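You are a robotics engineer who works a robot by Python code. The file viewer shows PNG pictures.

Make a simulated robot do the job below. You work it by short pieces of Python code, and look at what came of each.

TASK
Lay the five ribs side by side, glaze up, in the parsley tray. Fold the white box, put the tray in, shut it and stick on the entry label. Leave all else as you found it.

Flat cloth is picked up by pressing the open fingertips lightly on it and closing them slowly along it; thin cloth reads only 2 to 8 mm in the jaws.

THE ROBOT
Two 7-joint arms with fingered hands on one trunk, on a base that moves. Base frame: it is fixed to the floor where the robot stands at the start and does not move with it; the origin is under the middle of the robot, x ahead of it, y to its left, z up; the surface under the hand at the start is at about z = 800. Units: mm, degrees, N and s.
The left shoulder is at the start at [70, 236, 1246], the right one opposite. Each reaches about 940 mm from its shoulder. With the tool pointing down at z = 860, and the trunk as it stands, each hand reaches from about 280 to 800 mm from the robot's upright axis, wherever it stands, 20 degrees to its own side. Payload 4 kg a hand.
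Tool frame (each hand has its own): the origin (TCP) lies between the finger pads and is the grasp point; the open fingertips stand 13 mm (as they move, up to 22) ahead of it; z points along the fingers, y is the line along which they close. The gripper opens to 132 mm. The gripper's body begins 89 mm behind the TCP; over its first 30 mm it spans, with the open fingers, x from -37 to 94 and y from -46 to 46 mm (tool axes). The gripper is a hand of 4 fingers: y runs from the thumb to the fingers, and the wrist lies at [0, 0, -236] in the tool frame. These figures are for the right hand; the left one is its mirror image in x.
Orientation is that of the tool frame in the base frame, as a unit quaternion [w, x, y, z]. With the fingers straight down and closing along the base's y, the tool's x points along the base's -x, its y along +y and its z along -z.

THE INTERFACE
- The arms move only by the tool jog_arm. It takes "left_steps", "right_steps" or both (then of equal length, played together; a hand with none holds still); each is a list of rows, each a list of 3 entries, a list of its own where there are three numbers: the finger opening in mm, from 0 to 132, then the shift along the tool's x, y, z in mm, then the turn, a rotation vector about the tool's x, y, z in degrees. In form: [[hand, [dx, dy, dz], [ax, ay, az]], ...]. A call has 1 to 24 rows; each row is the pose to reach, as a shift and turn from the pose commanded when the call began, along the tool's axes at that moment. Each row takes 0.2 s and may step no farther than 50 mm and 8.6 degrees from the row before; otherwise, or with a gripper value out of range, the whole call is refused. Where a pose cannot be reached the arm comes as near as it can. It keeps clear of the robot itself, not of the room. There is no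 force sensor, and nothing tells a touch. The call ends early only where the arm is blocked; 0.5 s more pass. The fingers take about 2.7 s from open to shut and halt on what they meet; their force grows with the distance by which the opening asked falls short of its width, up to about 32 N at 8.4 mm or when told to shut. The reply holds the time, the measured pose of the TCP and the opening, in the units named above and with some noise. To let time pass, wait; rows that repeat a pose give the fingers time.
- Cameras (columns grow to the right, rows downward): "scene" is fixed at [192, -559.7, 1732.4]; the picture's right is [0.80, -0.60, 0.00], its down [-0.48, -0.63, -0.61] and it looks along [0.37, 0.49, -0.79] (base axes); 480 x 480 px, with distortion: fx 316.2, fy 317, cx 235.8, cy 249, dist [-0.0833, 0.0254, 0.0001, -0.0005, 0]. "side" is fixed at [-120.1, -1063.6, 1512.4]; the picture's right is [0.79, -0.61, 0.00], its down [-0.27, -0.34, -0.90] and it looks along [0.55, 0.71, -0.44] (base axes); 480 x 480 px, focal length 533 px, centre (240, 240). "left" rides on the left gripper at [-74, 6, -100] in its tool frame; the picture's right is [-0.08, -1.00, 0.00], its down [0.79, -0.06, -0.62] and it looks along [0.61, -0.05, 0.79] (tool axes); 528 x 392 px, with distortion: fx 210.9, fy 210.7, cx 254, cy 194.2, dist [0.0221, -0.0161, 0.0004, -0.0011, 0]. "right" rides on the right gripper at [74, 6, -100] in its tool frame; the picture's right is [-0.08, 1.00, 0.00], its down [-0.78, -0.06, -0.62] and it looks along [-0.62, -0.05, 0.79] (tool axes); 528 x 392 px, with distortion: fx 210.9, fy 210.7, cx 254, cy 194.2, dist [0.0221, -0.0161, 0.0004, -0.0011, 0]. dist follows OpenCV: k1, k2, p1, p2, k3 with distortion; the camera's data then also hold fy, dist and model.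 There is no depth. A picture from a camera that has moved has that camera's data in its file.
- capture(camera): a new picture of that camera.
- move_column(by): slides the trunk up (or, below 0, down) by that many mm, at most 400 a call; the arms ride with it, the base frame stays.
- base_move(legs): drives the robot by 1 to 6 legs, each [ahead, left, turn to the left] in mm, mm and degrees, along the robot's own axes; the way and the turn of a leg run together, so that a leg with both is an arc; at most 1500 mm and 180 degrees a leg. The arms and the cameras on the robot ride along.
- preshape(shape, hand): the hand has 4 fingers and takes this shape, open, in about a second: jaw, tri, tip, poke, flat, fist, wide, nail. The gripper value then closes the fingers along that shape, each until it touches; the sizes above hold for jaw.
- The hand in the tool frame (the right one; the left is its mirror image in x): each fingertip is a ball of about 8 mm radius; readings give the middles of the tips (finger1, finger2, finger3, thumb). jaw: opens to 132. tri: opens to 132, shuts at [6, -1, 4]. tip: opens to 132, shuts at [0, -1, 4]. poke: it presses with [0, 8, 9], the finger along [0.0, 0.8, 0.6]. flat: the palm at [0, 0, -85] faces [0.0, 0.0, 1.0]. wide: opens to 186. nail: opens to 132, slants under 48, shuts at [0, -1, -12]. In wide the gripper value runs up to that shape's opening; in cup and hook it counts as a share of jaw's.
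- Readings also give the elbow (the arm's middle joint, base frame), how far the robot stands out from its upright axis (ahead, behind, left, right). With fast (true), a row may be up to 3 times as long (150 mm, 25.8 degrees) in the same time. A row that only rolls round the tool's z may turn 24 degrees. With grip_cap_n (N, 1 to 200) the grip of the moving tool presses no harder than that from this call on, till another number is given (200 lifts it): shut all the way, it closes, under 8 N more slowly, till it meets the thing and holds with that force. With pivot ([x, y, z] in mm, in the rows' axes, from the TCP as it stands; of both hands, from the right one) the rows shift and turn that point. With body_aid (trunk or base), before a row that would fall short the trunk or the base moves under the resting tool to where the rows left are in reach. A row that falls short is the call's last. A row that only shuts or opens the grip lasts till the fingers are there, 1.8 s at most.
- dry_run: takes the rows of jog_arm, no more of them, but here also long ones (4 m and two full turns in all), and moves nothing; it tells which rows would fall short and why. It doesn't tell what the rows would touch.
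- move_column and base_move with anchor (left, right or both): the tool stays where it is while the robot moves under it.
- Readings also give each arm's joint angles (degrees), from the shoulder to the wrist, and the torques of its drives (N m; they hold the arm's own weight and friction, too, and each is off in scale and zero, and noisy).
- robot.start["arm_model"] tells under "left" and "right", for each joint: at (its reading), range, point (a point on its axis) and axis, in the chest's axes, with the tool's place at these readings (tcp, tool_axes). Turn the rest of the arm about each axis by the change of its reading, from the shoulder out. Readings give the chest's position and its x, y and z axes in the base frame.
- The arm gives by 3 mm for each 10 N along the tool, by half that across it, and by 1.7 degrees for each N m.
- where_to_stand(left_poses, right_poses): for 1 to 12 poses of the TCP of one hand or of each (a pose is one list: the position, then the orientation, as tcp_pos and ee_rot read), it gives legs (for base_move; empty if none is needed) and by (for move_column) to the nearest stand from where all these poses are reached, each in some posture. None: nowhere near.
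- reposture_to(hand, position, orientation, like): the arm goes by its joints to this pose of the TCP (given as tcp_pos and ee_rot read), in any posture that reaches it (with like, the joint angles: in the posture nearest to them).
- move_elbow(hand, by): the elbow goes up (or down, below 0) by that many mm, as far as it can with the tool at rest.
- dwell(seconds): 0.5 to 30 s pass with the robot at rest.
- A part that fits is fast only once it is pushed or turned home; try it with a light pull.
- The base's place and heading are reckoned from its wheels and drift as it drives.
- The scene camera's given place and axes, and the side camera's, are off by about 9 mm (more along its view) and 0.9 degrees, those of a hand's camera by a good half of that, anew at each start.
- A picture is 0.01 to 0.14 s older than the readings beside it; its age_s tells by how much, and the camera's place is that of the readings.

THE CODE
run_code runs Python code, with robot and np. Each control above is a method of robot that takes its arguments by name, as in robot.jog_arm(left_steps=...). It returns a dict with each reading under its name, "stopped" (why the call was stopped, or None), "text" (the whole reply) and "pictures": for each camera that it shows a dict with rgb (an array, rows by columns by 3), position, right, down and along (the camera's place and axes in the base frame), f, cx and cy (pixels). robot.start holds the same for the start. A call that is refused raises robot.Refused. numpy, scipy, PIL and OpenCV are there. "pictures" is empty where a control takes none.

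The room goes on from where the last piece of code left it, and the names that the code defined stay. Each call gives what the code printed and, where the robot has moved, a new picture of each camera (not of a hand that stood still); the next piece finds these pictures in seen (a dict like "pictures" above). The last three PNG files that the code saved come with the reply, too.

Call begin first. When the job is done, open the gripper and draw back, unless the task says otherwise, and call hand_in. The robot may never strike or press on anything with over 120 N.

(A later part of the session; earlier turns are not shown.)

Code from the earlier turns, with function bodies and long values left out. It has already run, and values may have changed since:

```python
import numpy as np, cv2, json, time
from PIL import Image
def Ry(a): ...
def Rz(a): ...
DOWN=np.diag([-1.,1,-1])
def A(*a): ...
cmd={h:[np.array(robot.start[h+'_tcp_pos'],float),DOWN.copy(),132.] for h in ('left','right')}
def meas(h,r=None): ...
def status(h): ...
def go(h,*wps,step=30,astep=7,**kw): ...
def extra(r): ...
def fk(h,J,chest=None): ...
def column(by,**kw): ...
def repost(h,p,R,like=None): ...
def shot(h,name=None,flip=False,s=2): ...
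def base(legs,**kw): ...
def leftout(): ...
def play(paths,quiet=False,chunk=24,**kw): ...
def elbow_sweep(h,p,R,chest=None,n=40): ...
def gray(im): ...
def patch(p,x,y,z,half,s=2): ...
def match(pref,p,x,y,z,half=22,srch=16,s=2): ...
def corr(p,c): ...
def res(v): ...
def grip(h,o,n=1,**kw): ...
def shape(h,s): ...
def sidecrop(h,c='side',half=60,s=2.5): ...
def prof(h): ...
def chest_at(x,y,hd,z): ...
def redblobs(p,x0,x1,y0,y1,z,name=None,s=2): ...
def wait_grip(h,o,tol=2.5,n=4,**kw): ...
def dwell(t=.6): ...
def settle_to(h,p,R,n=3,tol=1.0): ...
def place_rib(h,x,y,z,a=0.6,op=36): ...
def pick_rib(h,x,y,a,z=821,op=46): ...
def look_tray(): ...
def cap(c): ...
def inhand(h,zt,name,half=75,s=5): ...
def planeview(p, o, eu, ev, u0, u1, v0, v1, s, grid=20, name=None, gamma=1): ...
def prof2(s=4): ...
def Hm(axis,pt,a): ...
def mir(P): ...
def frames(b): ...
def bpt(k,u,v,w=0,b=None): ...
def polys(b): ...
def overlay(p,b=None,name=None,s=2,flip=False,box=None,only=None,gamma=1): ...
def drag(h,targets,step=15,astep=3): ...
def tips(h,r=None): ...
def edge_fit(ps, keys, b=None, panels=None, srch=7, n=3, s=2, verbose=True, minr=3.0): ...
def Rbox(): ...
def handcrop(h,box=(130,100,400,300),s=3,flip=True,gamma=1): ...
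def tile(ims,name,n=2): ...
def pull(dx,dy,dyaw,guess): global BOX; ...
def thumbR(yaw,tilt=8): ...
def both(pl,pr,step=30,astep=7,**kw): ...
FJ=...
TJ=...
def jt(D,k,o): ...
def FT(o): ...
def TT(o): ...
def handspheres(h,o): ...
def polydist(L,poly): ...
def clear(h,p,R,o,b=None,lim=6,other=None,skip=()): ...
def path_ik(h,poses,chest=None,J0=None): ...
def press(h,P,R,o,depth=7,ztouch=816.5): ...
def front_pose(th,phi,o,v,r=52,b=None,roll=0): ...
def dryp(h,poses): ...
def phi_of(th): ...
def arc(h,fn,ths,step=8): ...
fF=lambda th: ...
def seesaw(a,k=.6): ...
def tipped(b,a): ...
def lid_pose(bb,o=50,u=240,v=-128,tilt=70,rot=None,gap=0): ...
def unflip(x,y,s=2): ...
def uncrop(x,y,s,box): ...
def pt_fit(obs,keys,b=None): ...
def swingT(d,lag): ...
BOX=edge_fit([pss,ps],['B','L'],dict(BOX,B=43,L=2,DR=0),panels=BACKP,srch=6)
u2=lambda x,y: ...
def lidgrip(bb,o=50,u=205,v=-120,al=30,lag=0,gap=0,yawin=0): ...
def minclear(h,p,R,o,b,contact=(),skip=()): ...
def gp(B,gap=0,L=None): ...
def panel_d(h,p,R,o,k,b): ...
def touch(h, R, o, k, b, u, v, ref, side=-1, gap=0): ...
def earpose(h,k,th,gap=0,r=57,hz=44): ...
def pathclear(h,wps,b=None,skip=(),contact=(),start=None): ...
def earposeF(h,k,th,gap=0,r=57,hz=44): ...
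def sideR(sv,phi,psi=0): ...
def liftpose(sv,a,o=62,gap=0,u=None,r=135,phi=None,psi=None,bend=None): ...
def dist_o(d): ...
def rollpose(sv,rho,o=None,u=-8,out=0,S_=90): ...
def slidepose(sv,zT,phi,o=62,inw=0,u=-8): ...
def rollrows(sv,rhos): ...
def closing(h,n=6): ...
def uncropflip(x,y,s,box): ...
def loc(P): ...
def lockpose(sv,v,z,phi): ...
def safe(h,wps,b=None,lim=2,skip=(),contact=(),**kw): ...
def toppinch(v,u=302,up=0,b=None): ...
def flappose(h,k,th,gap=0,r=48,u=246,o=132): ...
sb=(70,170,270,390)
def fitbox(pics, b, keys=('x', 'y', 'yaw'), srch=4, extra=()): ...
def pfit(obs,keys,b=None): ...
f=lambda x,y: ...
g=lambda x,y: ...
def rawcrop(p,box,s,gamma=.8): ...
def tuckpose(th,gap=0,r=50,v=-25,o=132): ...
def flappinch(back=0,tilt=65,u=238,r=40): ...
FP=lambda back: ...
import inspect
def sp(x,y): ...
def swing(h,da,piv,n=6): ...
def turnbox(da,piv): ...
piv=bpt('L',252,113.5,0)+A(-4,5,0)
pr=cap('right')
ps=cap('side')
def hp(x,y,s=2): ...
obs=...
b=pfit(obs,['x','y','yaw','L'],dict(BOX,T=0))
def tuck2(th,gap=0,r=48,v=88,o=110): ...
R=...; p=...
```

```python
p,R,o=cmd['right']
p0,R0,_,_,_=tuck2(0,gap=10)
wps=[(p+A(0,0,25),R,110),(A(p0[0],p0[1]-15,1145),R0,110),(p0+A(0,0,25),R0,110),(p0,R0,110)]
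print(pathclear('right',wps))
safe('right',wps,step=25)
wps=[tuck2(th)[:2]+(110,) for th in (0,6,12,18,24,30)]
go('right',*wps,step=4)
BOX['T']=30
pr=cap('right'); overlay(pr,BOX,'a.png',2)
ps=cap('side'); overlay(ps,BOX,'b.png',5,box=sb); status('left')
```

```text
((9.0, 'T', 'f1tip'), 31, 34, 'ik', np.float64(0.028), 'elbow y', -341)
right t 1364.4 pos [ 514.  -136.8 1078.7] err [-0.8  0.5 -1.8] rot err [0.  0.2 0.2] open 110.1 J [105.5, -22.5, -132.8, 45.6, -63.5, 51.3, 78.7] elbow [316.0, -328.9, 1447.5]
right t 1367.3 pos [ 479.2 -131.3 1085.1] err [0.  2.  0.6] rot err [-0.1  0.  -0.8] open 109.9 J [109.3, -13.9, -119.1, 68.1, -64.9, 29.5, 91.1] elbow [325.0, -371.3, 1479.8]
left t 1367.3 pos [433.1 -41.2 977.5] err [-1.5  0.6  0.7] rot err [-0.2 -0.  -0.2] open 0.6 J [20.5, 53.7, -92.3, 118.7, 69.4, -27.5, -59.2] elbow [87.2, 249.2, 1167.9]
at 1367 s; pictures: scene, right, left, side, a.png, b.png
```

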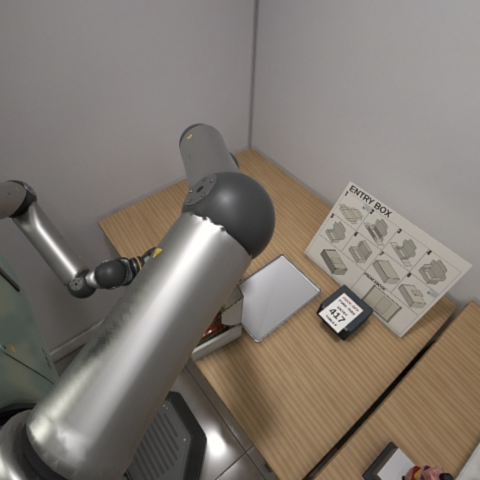

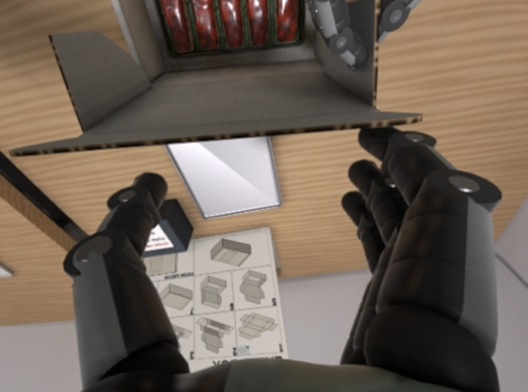

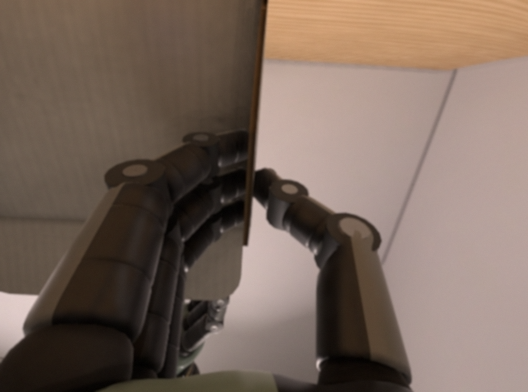

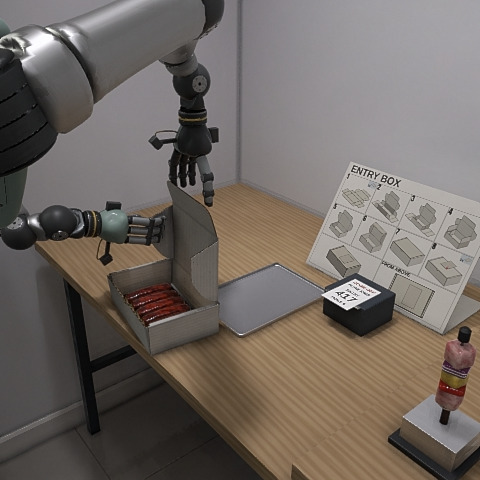

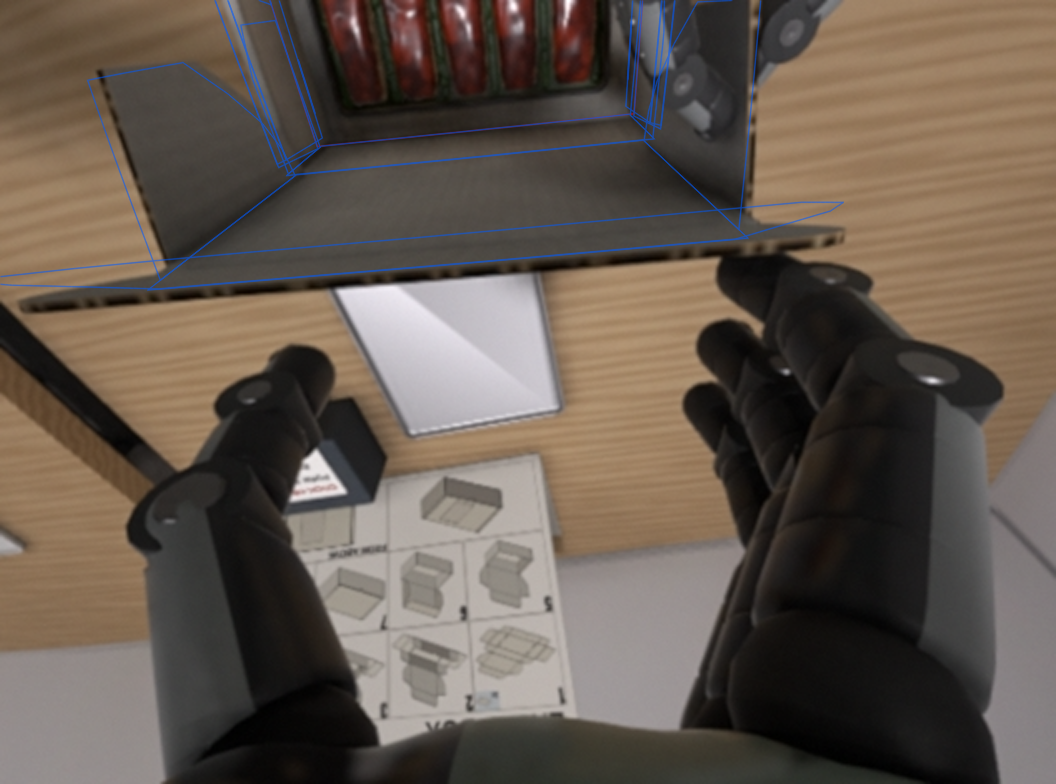

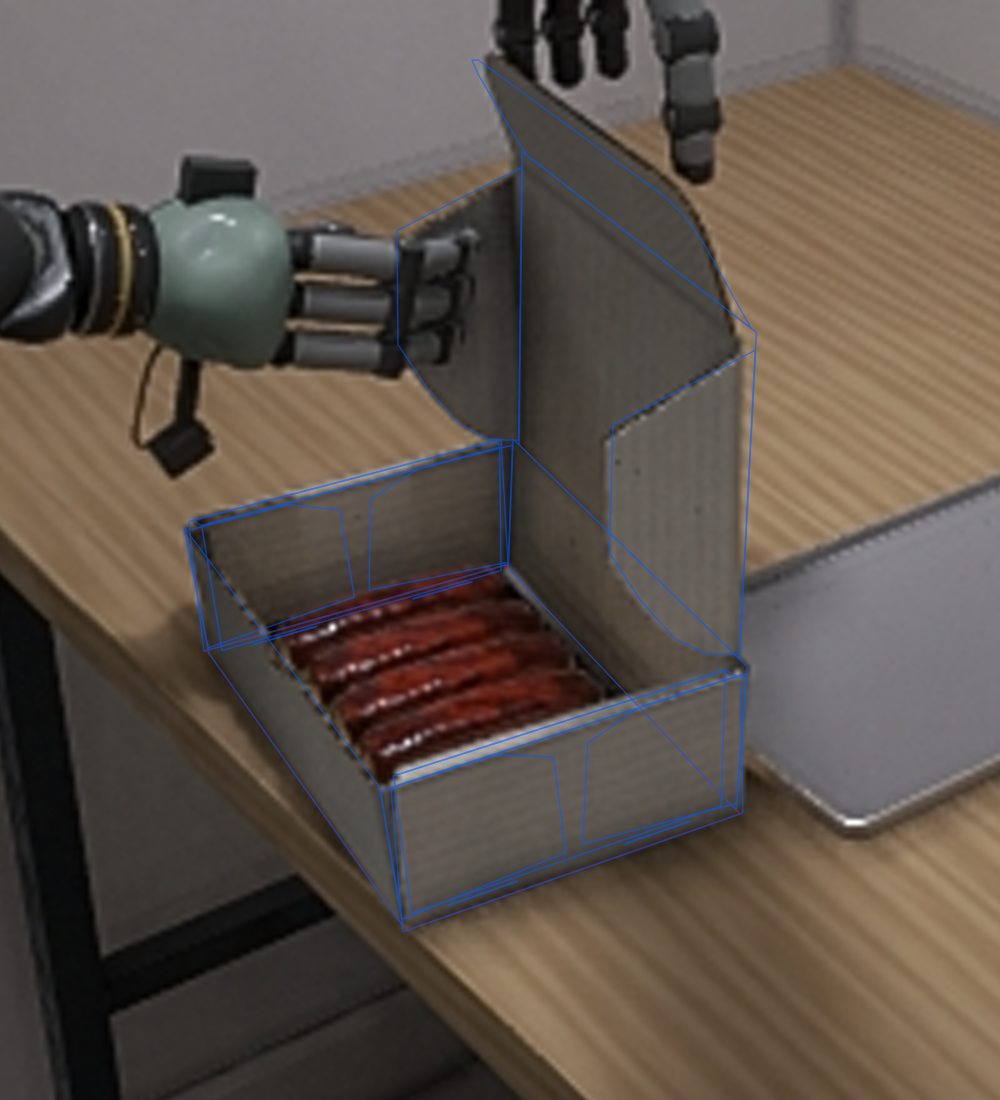

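```python
obs=[(ps,'L',310,-113.5,0,sp(738,340)),(ps,'L',302,113.5,0,sp(513,172)),(ps,'T',373,100,0,sp(490,57)),(ps,'DR',280,-178,0,sp(608,435)),
(pr,'DR',280,-178,0,hp(100,72)),(pr,'DR',302,-113.5,0,hp(168,262)),(pr,'T',370.5,104,0,hp(843,235)),(pr,'T',370.5,-104,0,hp(22,305))]
b=pfit(obs,['x','y','yaw','L','T'],dict(BOX,T=17,L=4))
b=pfit(obs,['L','T'],dict(BOX,T=17,L=4))
```

```text
{'x': 355.3, 'y': -137.8, 'yaw': -7.2, 'L': -5.3, 'T': 30.9} res [ 2.6 -1.6  1.8 -1.1 -0.8 -1.3 -1.5 -5.6 -6.7 -0.5  3.4  6.8  4.8  2.8
 -3.5 -1. ]
{'L': 1.5, 'T': 22.5} res [  3.6  -1.6   1.7  -1.   -0.5  -1.6   0.9  -2.1  -6.4   3.8  -4.1   8.9
  -2.1   2.1 -16.2   4.1]
at 1367 s; pictures: none, as the robot has not moved
```

```python
b=pfit(obs[:4],['L','T'],dict(BOX,T=17,L=4))
BOX['L']=4.5
wps=[tuck2(th)[:2]+(110,) for th in (26,32,38,44,50,56)]
go('right',*wps,step=4)
BOX['T']=56
pr=cap('right'); overlay(pr,BOX,'a.png',2)
ps=cap('side'); overlay(ps,BOX,'b.png',5,box=sb); status('left')
```

```text
{'L': 3.6, 'T': 16.2} res [ 1.2 -1.1 -0.4 -0.7 -1.  -2.2 -1.1 -0.6]
right t 1370.2 pos [ 449.6 -129.2 1077.8] err [1.  0.7 1.6] rot err [ 0.4 -0.4 -0.9] open 111.1 J [111.4, -11.8, -116.2, 84.0, -63.3, 14.8, 103.7] elbow [324.0, -385.1, 1491.8]
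left t 1370.2 pos [431.8 -40.8 976.4] err [-2.8  1.  -0.4] rot err [-0.2 -0.  -0.2] open 0.6 J [20.5, 53.6, -92.3, 118.5, 69.4, -27.5, -59.1] elbow [87.2, 249.2, 1167.9]
at 1370 s; pictures: scene, right, side, a.png, b.png
```

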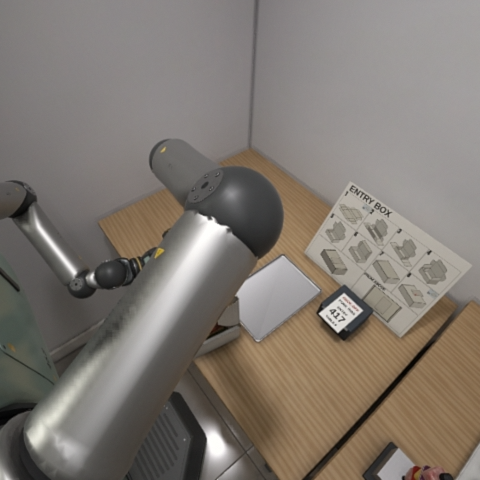

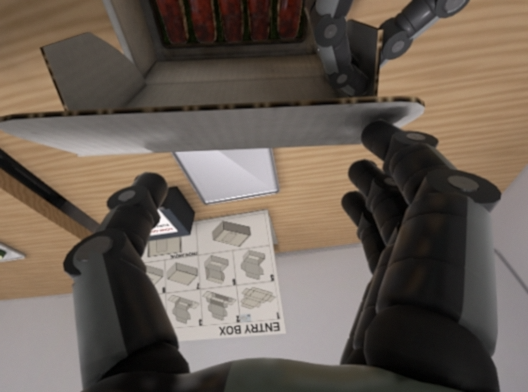

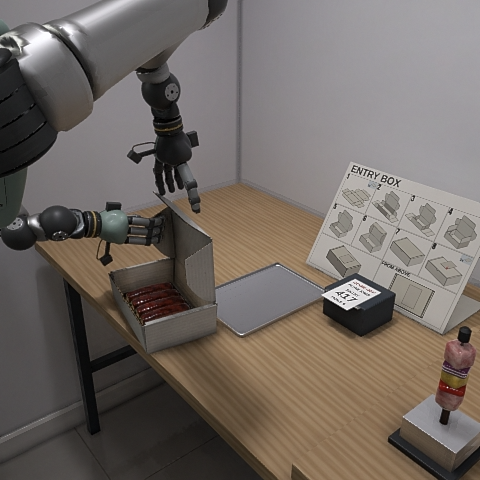

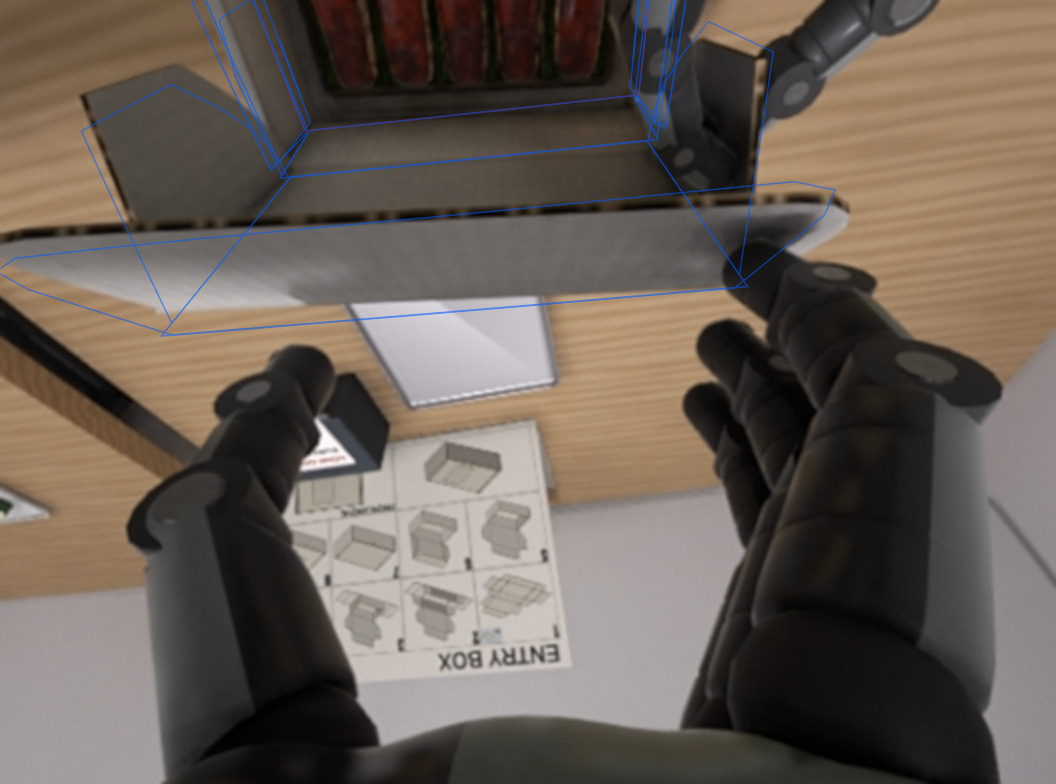

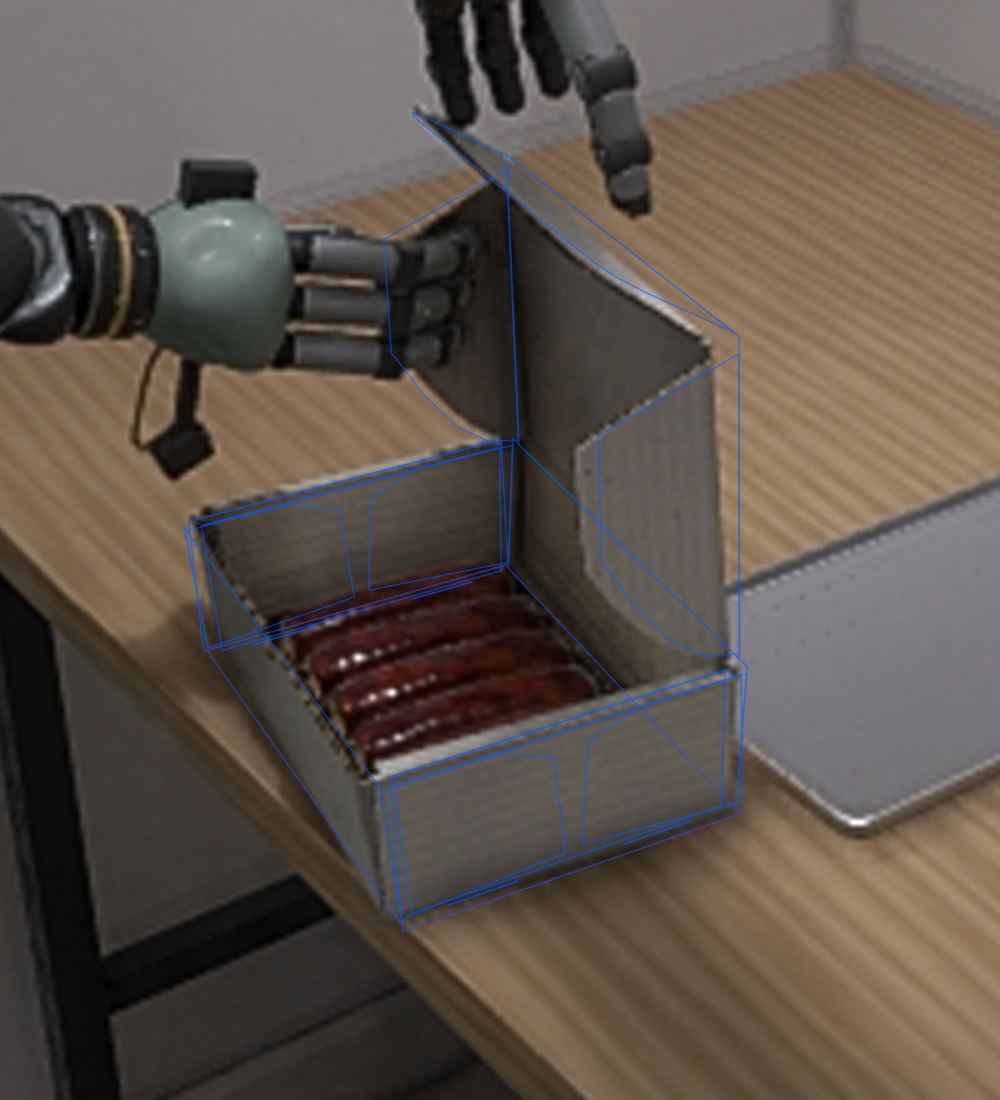

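```python
obs=[(ps,'base',-81,-125,-1,sp(387,930)),(ps,'base',-81,-124,75,sp(378,785)),(ps,'base',81,-124,75,sp(738,668)),(ps,'base',-81,120,75,sp(195,520)),
(ps,'L',310,-113.5,0,sp(712,348)),(ps,'T',373,100,0,sp(415,107)),(ps,'DR',280,-178,0,sp(575,447)),
(pr,'DR',280,-178,0,hp(83,96)),(pr,'L',310,-113.5,-1,hp(155,312)),(pr,'DL',280,178,0,hp(765,55))]
b=pfit(obs,['x','y','yaw','L','T','DR','DL'],dict(BOX,T=48,L=8))
overlay(pr,b,'a.png',2);overlay(ps,b,'b.png',5,box=sb)
print(panel_d('right',*meas('right'),110,'T',b))
```

```text
{'x': 374.3, 'y': -140.3, 'yaw': -8.8, 'L': 7.5, 'T': 49.4, 'DR': 90.6, 'DL': 96.5} res [ 0.3 -1.3 -0.6 -2.5 -1.2  0.2  1.  -2.4  0.1 -1.8 -1.4 -0.9 -0.4 -0.8
 -0.2  0.2 -1.5  2.  -0.1 -0.6]
(np.float64(0.9747196778783369), 'f1tip', array([356.78083624,  84.9670898 , -10.97471968]))
at 1370 s; pictures: a.png, b.png
```

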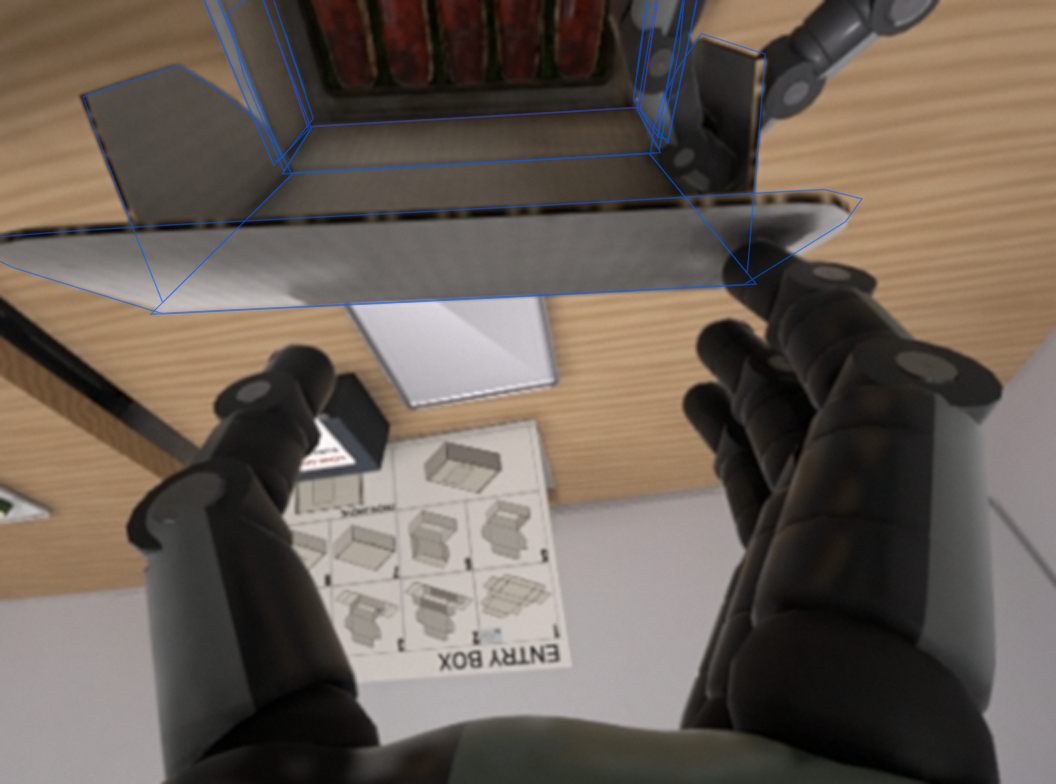

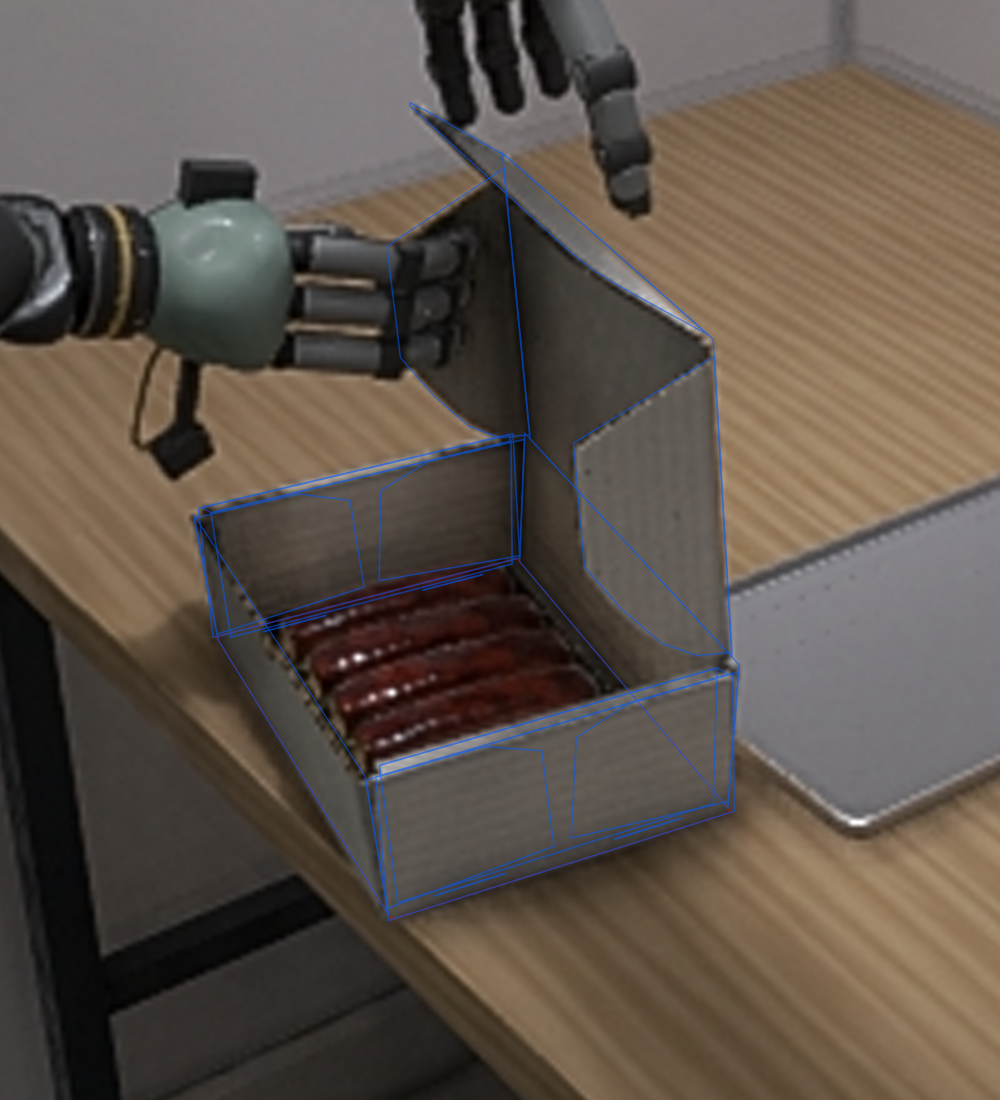

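```python
BOX.update(b)
wps=[tuck2(th,v=87)[:2]+(110,) for th in (54,60,66,72,78)]
for th in (78,95):
    p,R,n,L,bb=tuck2(th,v=87); print(th,clear('right',p,R,110,bb,lim=10,other=cmd['left']),clear('left',*meas('left'),0,bb,lim=20,skip=('DL',)))
go('right',*wps,step=4)
BOX['T']=78
pr=cap('right'); overlay(pr,BOX,'a.png',2)
ps=cap('side'); overlay(ps,BOX,'b.png',5,box=sb); status('left')
```

```text
78 {'T': ('f1tip', 0.0)} {'L': ('f3tip', 19.0)}
95 {'T': ('f1tip', -0.0), 'hand': ('f1tip', 'f3mid', 15.9)} {'L': ('f3tip', 19.0), 'T': ('f3mid', 4.9)}
right t 1372.7 pos [ 431.5 -122.8 1063.2] err [0.  2.1 1.9] rot err [ 0.5 -0.2 -0.5] open 109.9 J [111.0, -14.6, -115.8, 89.9, -65.0, 5.0, 113.6] elbow [318.7, -367.0, 1488.1]
left t 1372.7 pos [434.6 -41.7 976.5] err [-0.   0.1 -0.3] rot err [-0.3  0.2 -0.2] open 0.4 J [20.7, 53.6, -92.1, 118.5, 69.1, -27.8, -58.9] elbow [87.2, 248.9, 1168.1]
at 1373 s; pictures: scene, right, side, a.png, b.png
```

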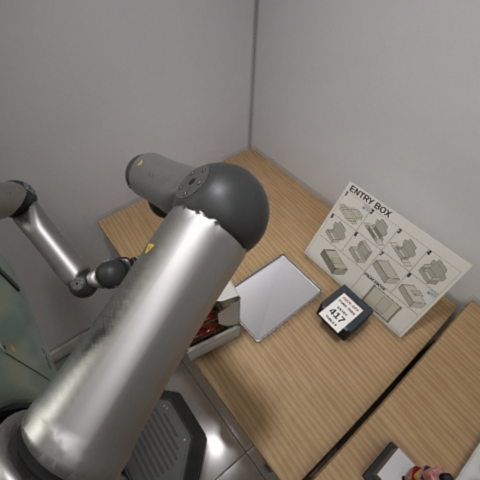

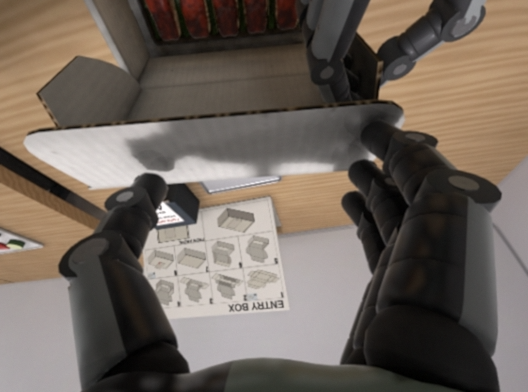

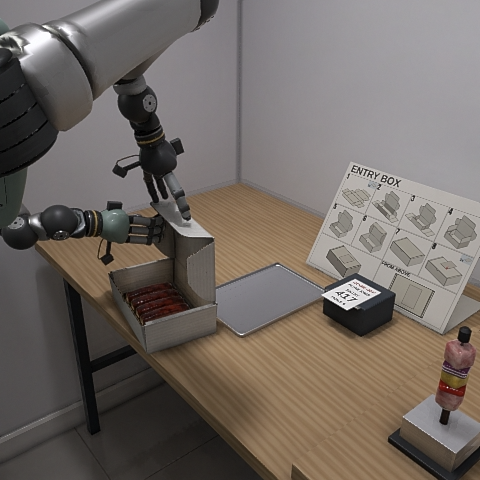

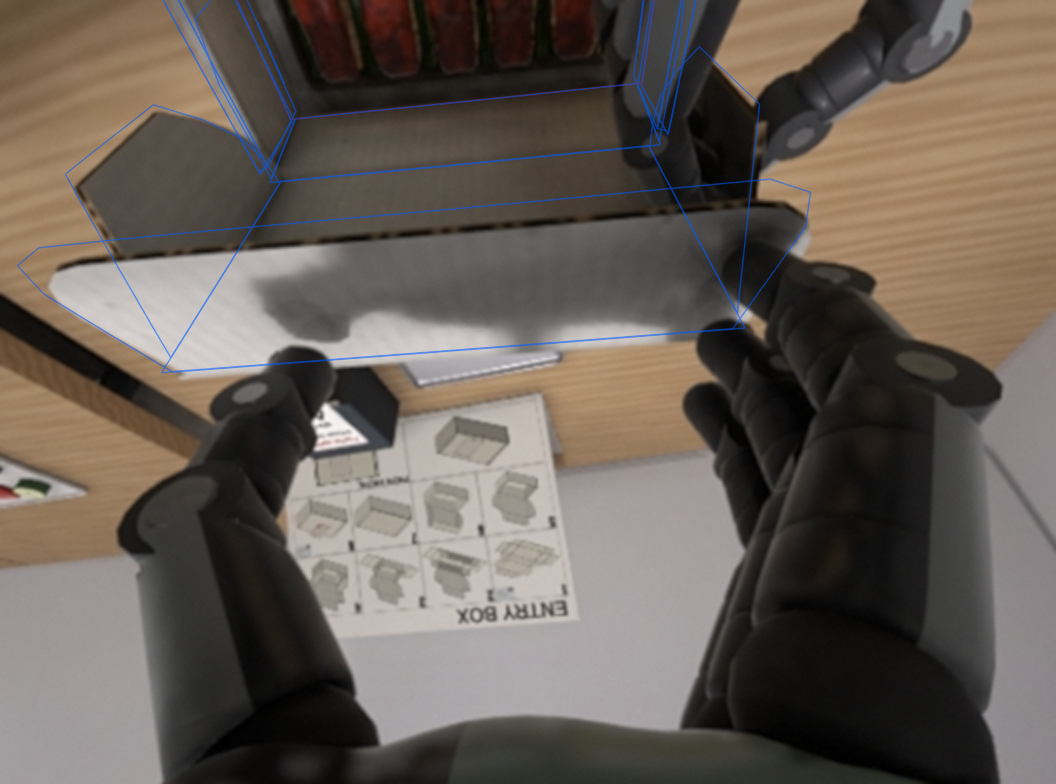

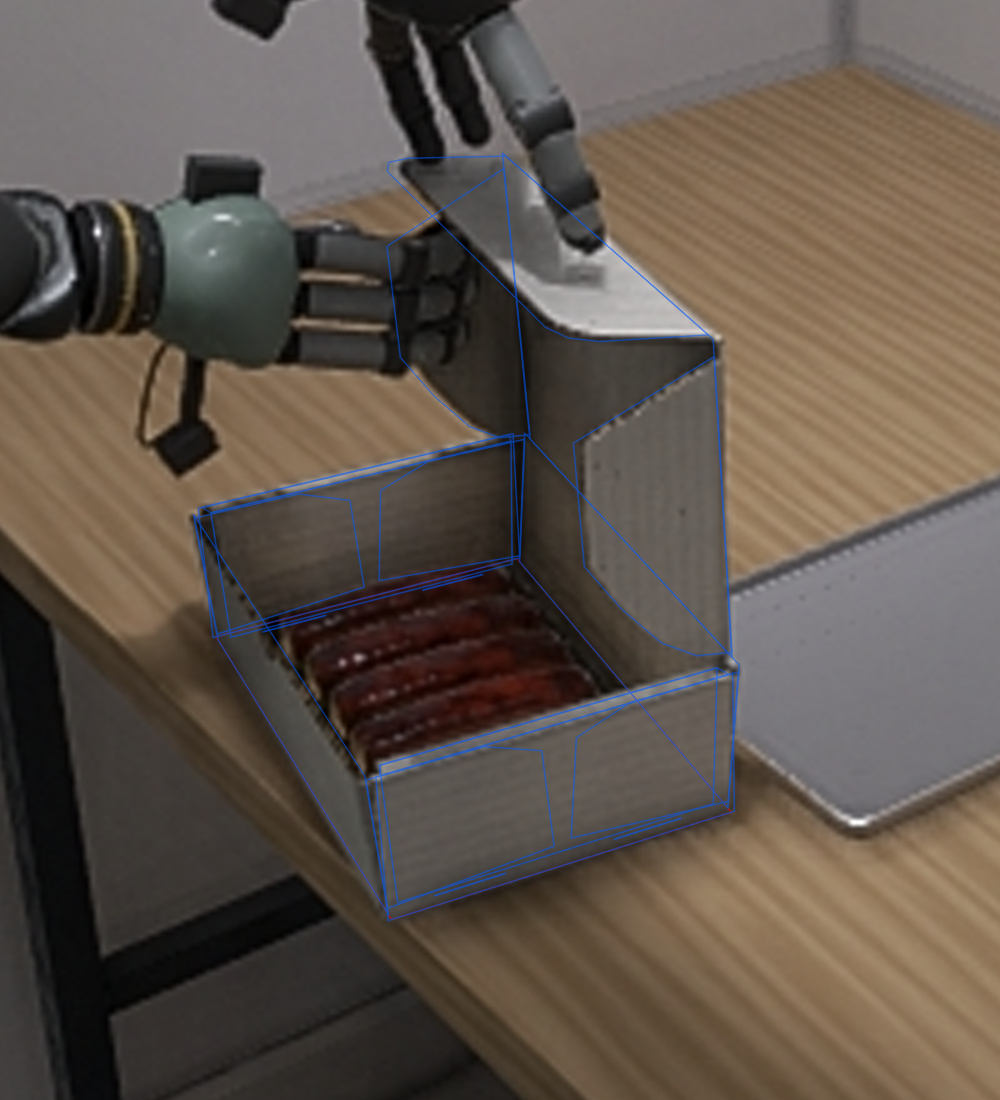

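```python
BOX['L']=6.7
wps=[tuck2(th,v=87)[:2]+(110,) for th in (83,87,91)]
go('right',*wps,step=4); dwell(0.8)
BOX['T']=91
ps=cap('side'); im1=overlay(ps,BOX,None,5,box=(130,180,230,280))
wps=[tuck2(th,v=87)[:2]+(110,) for th in (80,70,60,50)]
p,R,o=wps[-1]
go('right',*wps,(p+A(0,-10,45),R,110),step=10)
BOX['T']=58; BOX['L']=4
ps=cap('side'); im2=overlay(ps,BOX,None,5,box=(130,180,230,280))
Image.fromarray(np.hstack([im1,im2])).save('a.png')
pr=cap('right'); overlay(pr,BOX,'b.png',2); overlay(ps,BOX,'c.png',5,box=sb)
```

```text
right t 1374.0 pos [ 429.5 -120.7 1053.4] err [-0.4  3.9  0.5] rot err [ 0.5 -0.1 -0.1] open 110.3 J [110.8, -16.7, -116.9, 92.0, -65.6, -0.1, 117.0] elbow [316.5, -357.1, 1485.0]
right t 1377.0 pos [ 447.8 -136.9 1122.8] err [-1.4  0.7  0.2] rot err [-0.   0.2  0.1] open 109.8 J [114.9, -9.6, -112.8, 83.6, -67.1, 20.8, 102.4] elbow [318.9, -395.0, 1514.2]
at 1377 s; pictures: scene, right, side, a.png, b.png, c.png
```

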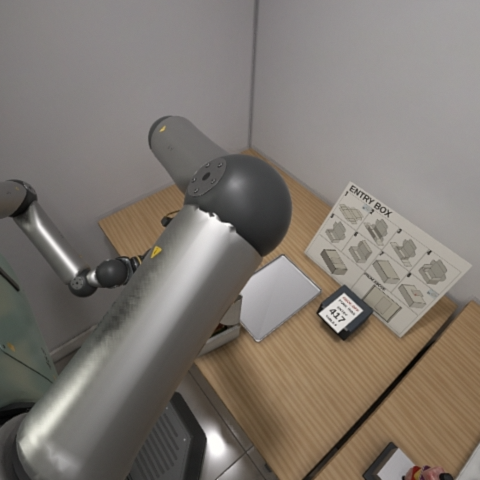

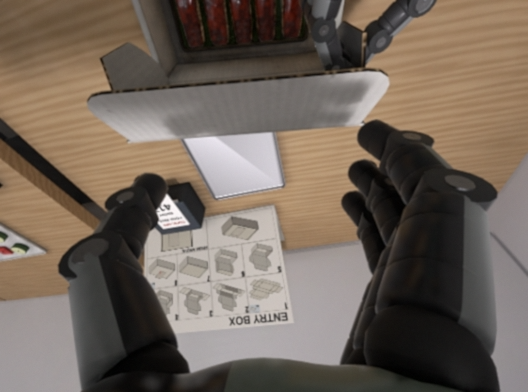

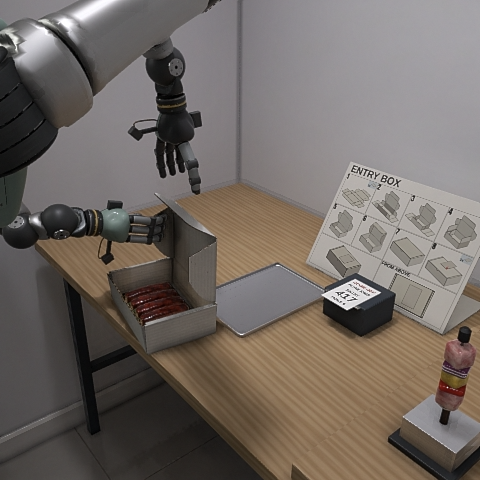

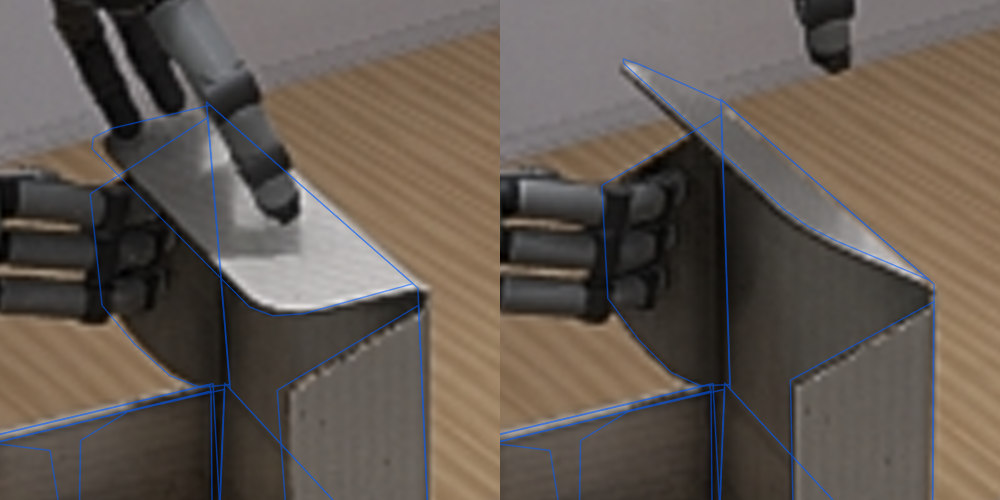

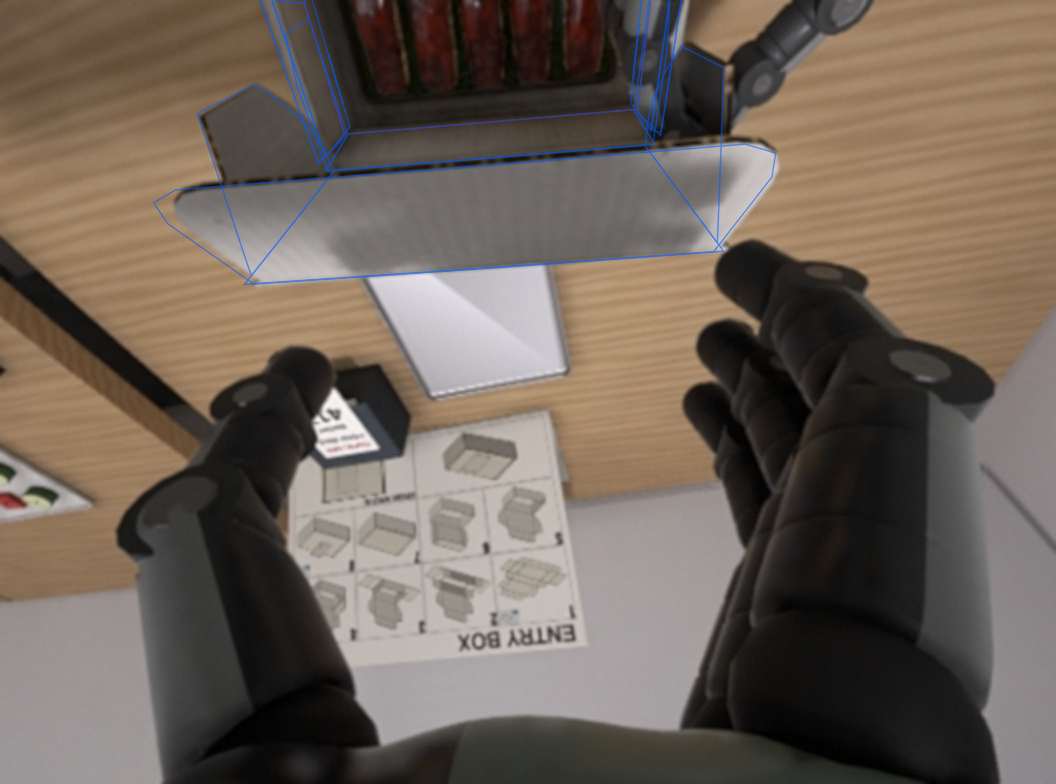

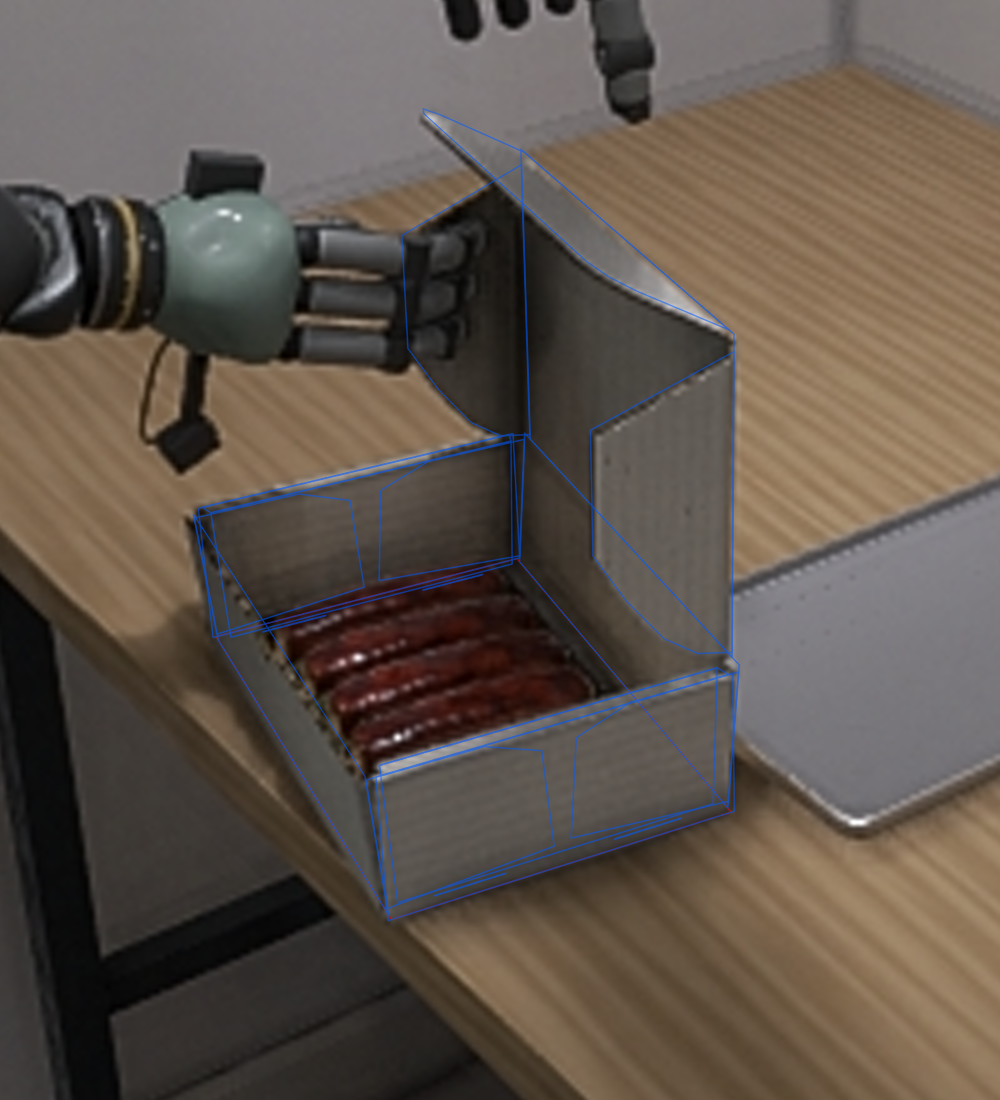

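```python
BOX['T']=59
p,R,o=cmd['left']
grip('left',34,6)
wps=[(p-R[:,2]*40,R,34),(p-R[:,2]*95+A(0,10,0),R,34)]
print(pathclear('left',wps))
go('left',*wps,step=15)
pr=cap('right'); overlay(pr,BOX,'a.png',2); ps=cap('side'); overlay(ps,BOX,'b.png',5,box=sb)
print({k:jt(FJ,k,132).round(1) for k in FJ},{k:jt(FJ,k,52).round(1) for k in FJ},{k:jt(TJ,k,52).round(1) for k in TJ})
```

```text
((14.6, 'DL', 'thtip'), 0, 10, 'ik', np.float64(0.001), 'elbow y', 274)
left t 1381.4 pos [ 344.   -22.2 1004.4] err [ 0.6 -0.3  3. ] rot err [-0.1 -0.  -0.1] open 33.9 J [-3.2, 59.4, -79.4, 131.5, 72.1, -16.2, -70.6] elbow [0.8, 269.5, 1183.9]
{'tip': array([ 0., 74.,  5.]), 'dip': array([  0.,  70., -16.]), 'pip': array([  0.,  58., -49.]), 'mcp': array([  0.,  25., -92.])} {'tip': array([ 0. , 33.9,  4.8]), 'dip': array([  0. ,  46. , -11.7]), 'pip': array([  0. ,  52.1, -44.7]), 'mcp': array([  0.,  25., -92.])} {'tip': array([  0. , -35.8,   3.6]), 'dip': array([  0. , -42.3, -15.4]), 'pip': array([  0. , -57.2, -47.1]), 'mcp': array([  0., -24., -93.])}
at 1381 s; pictures: scene, left, side, a.png, b.png
```

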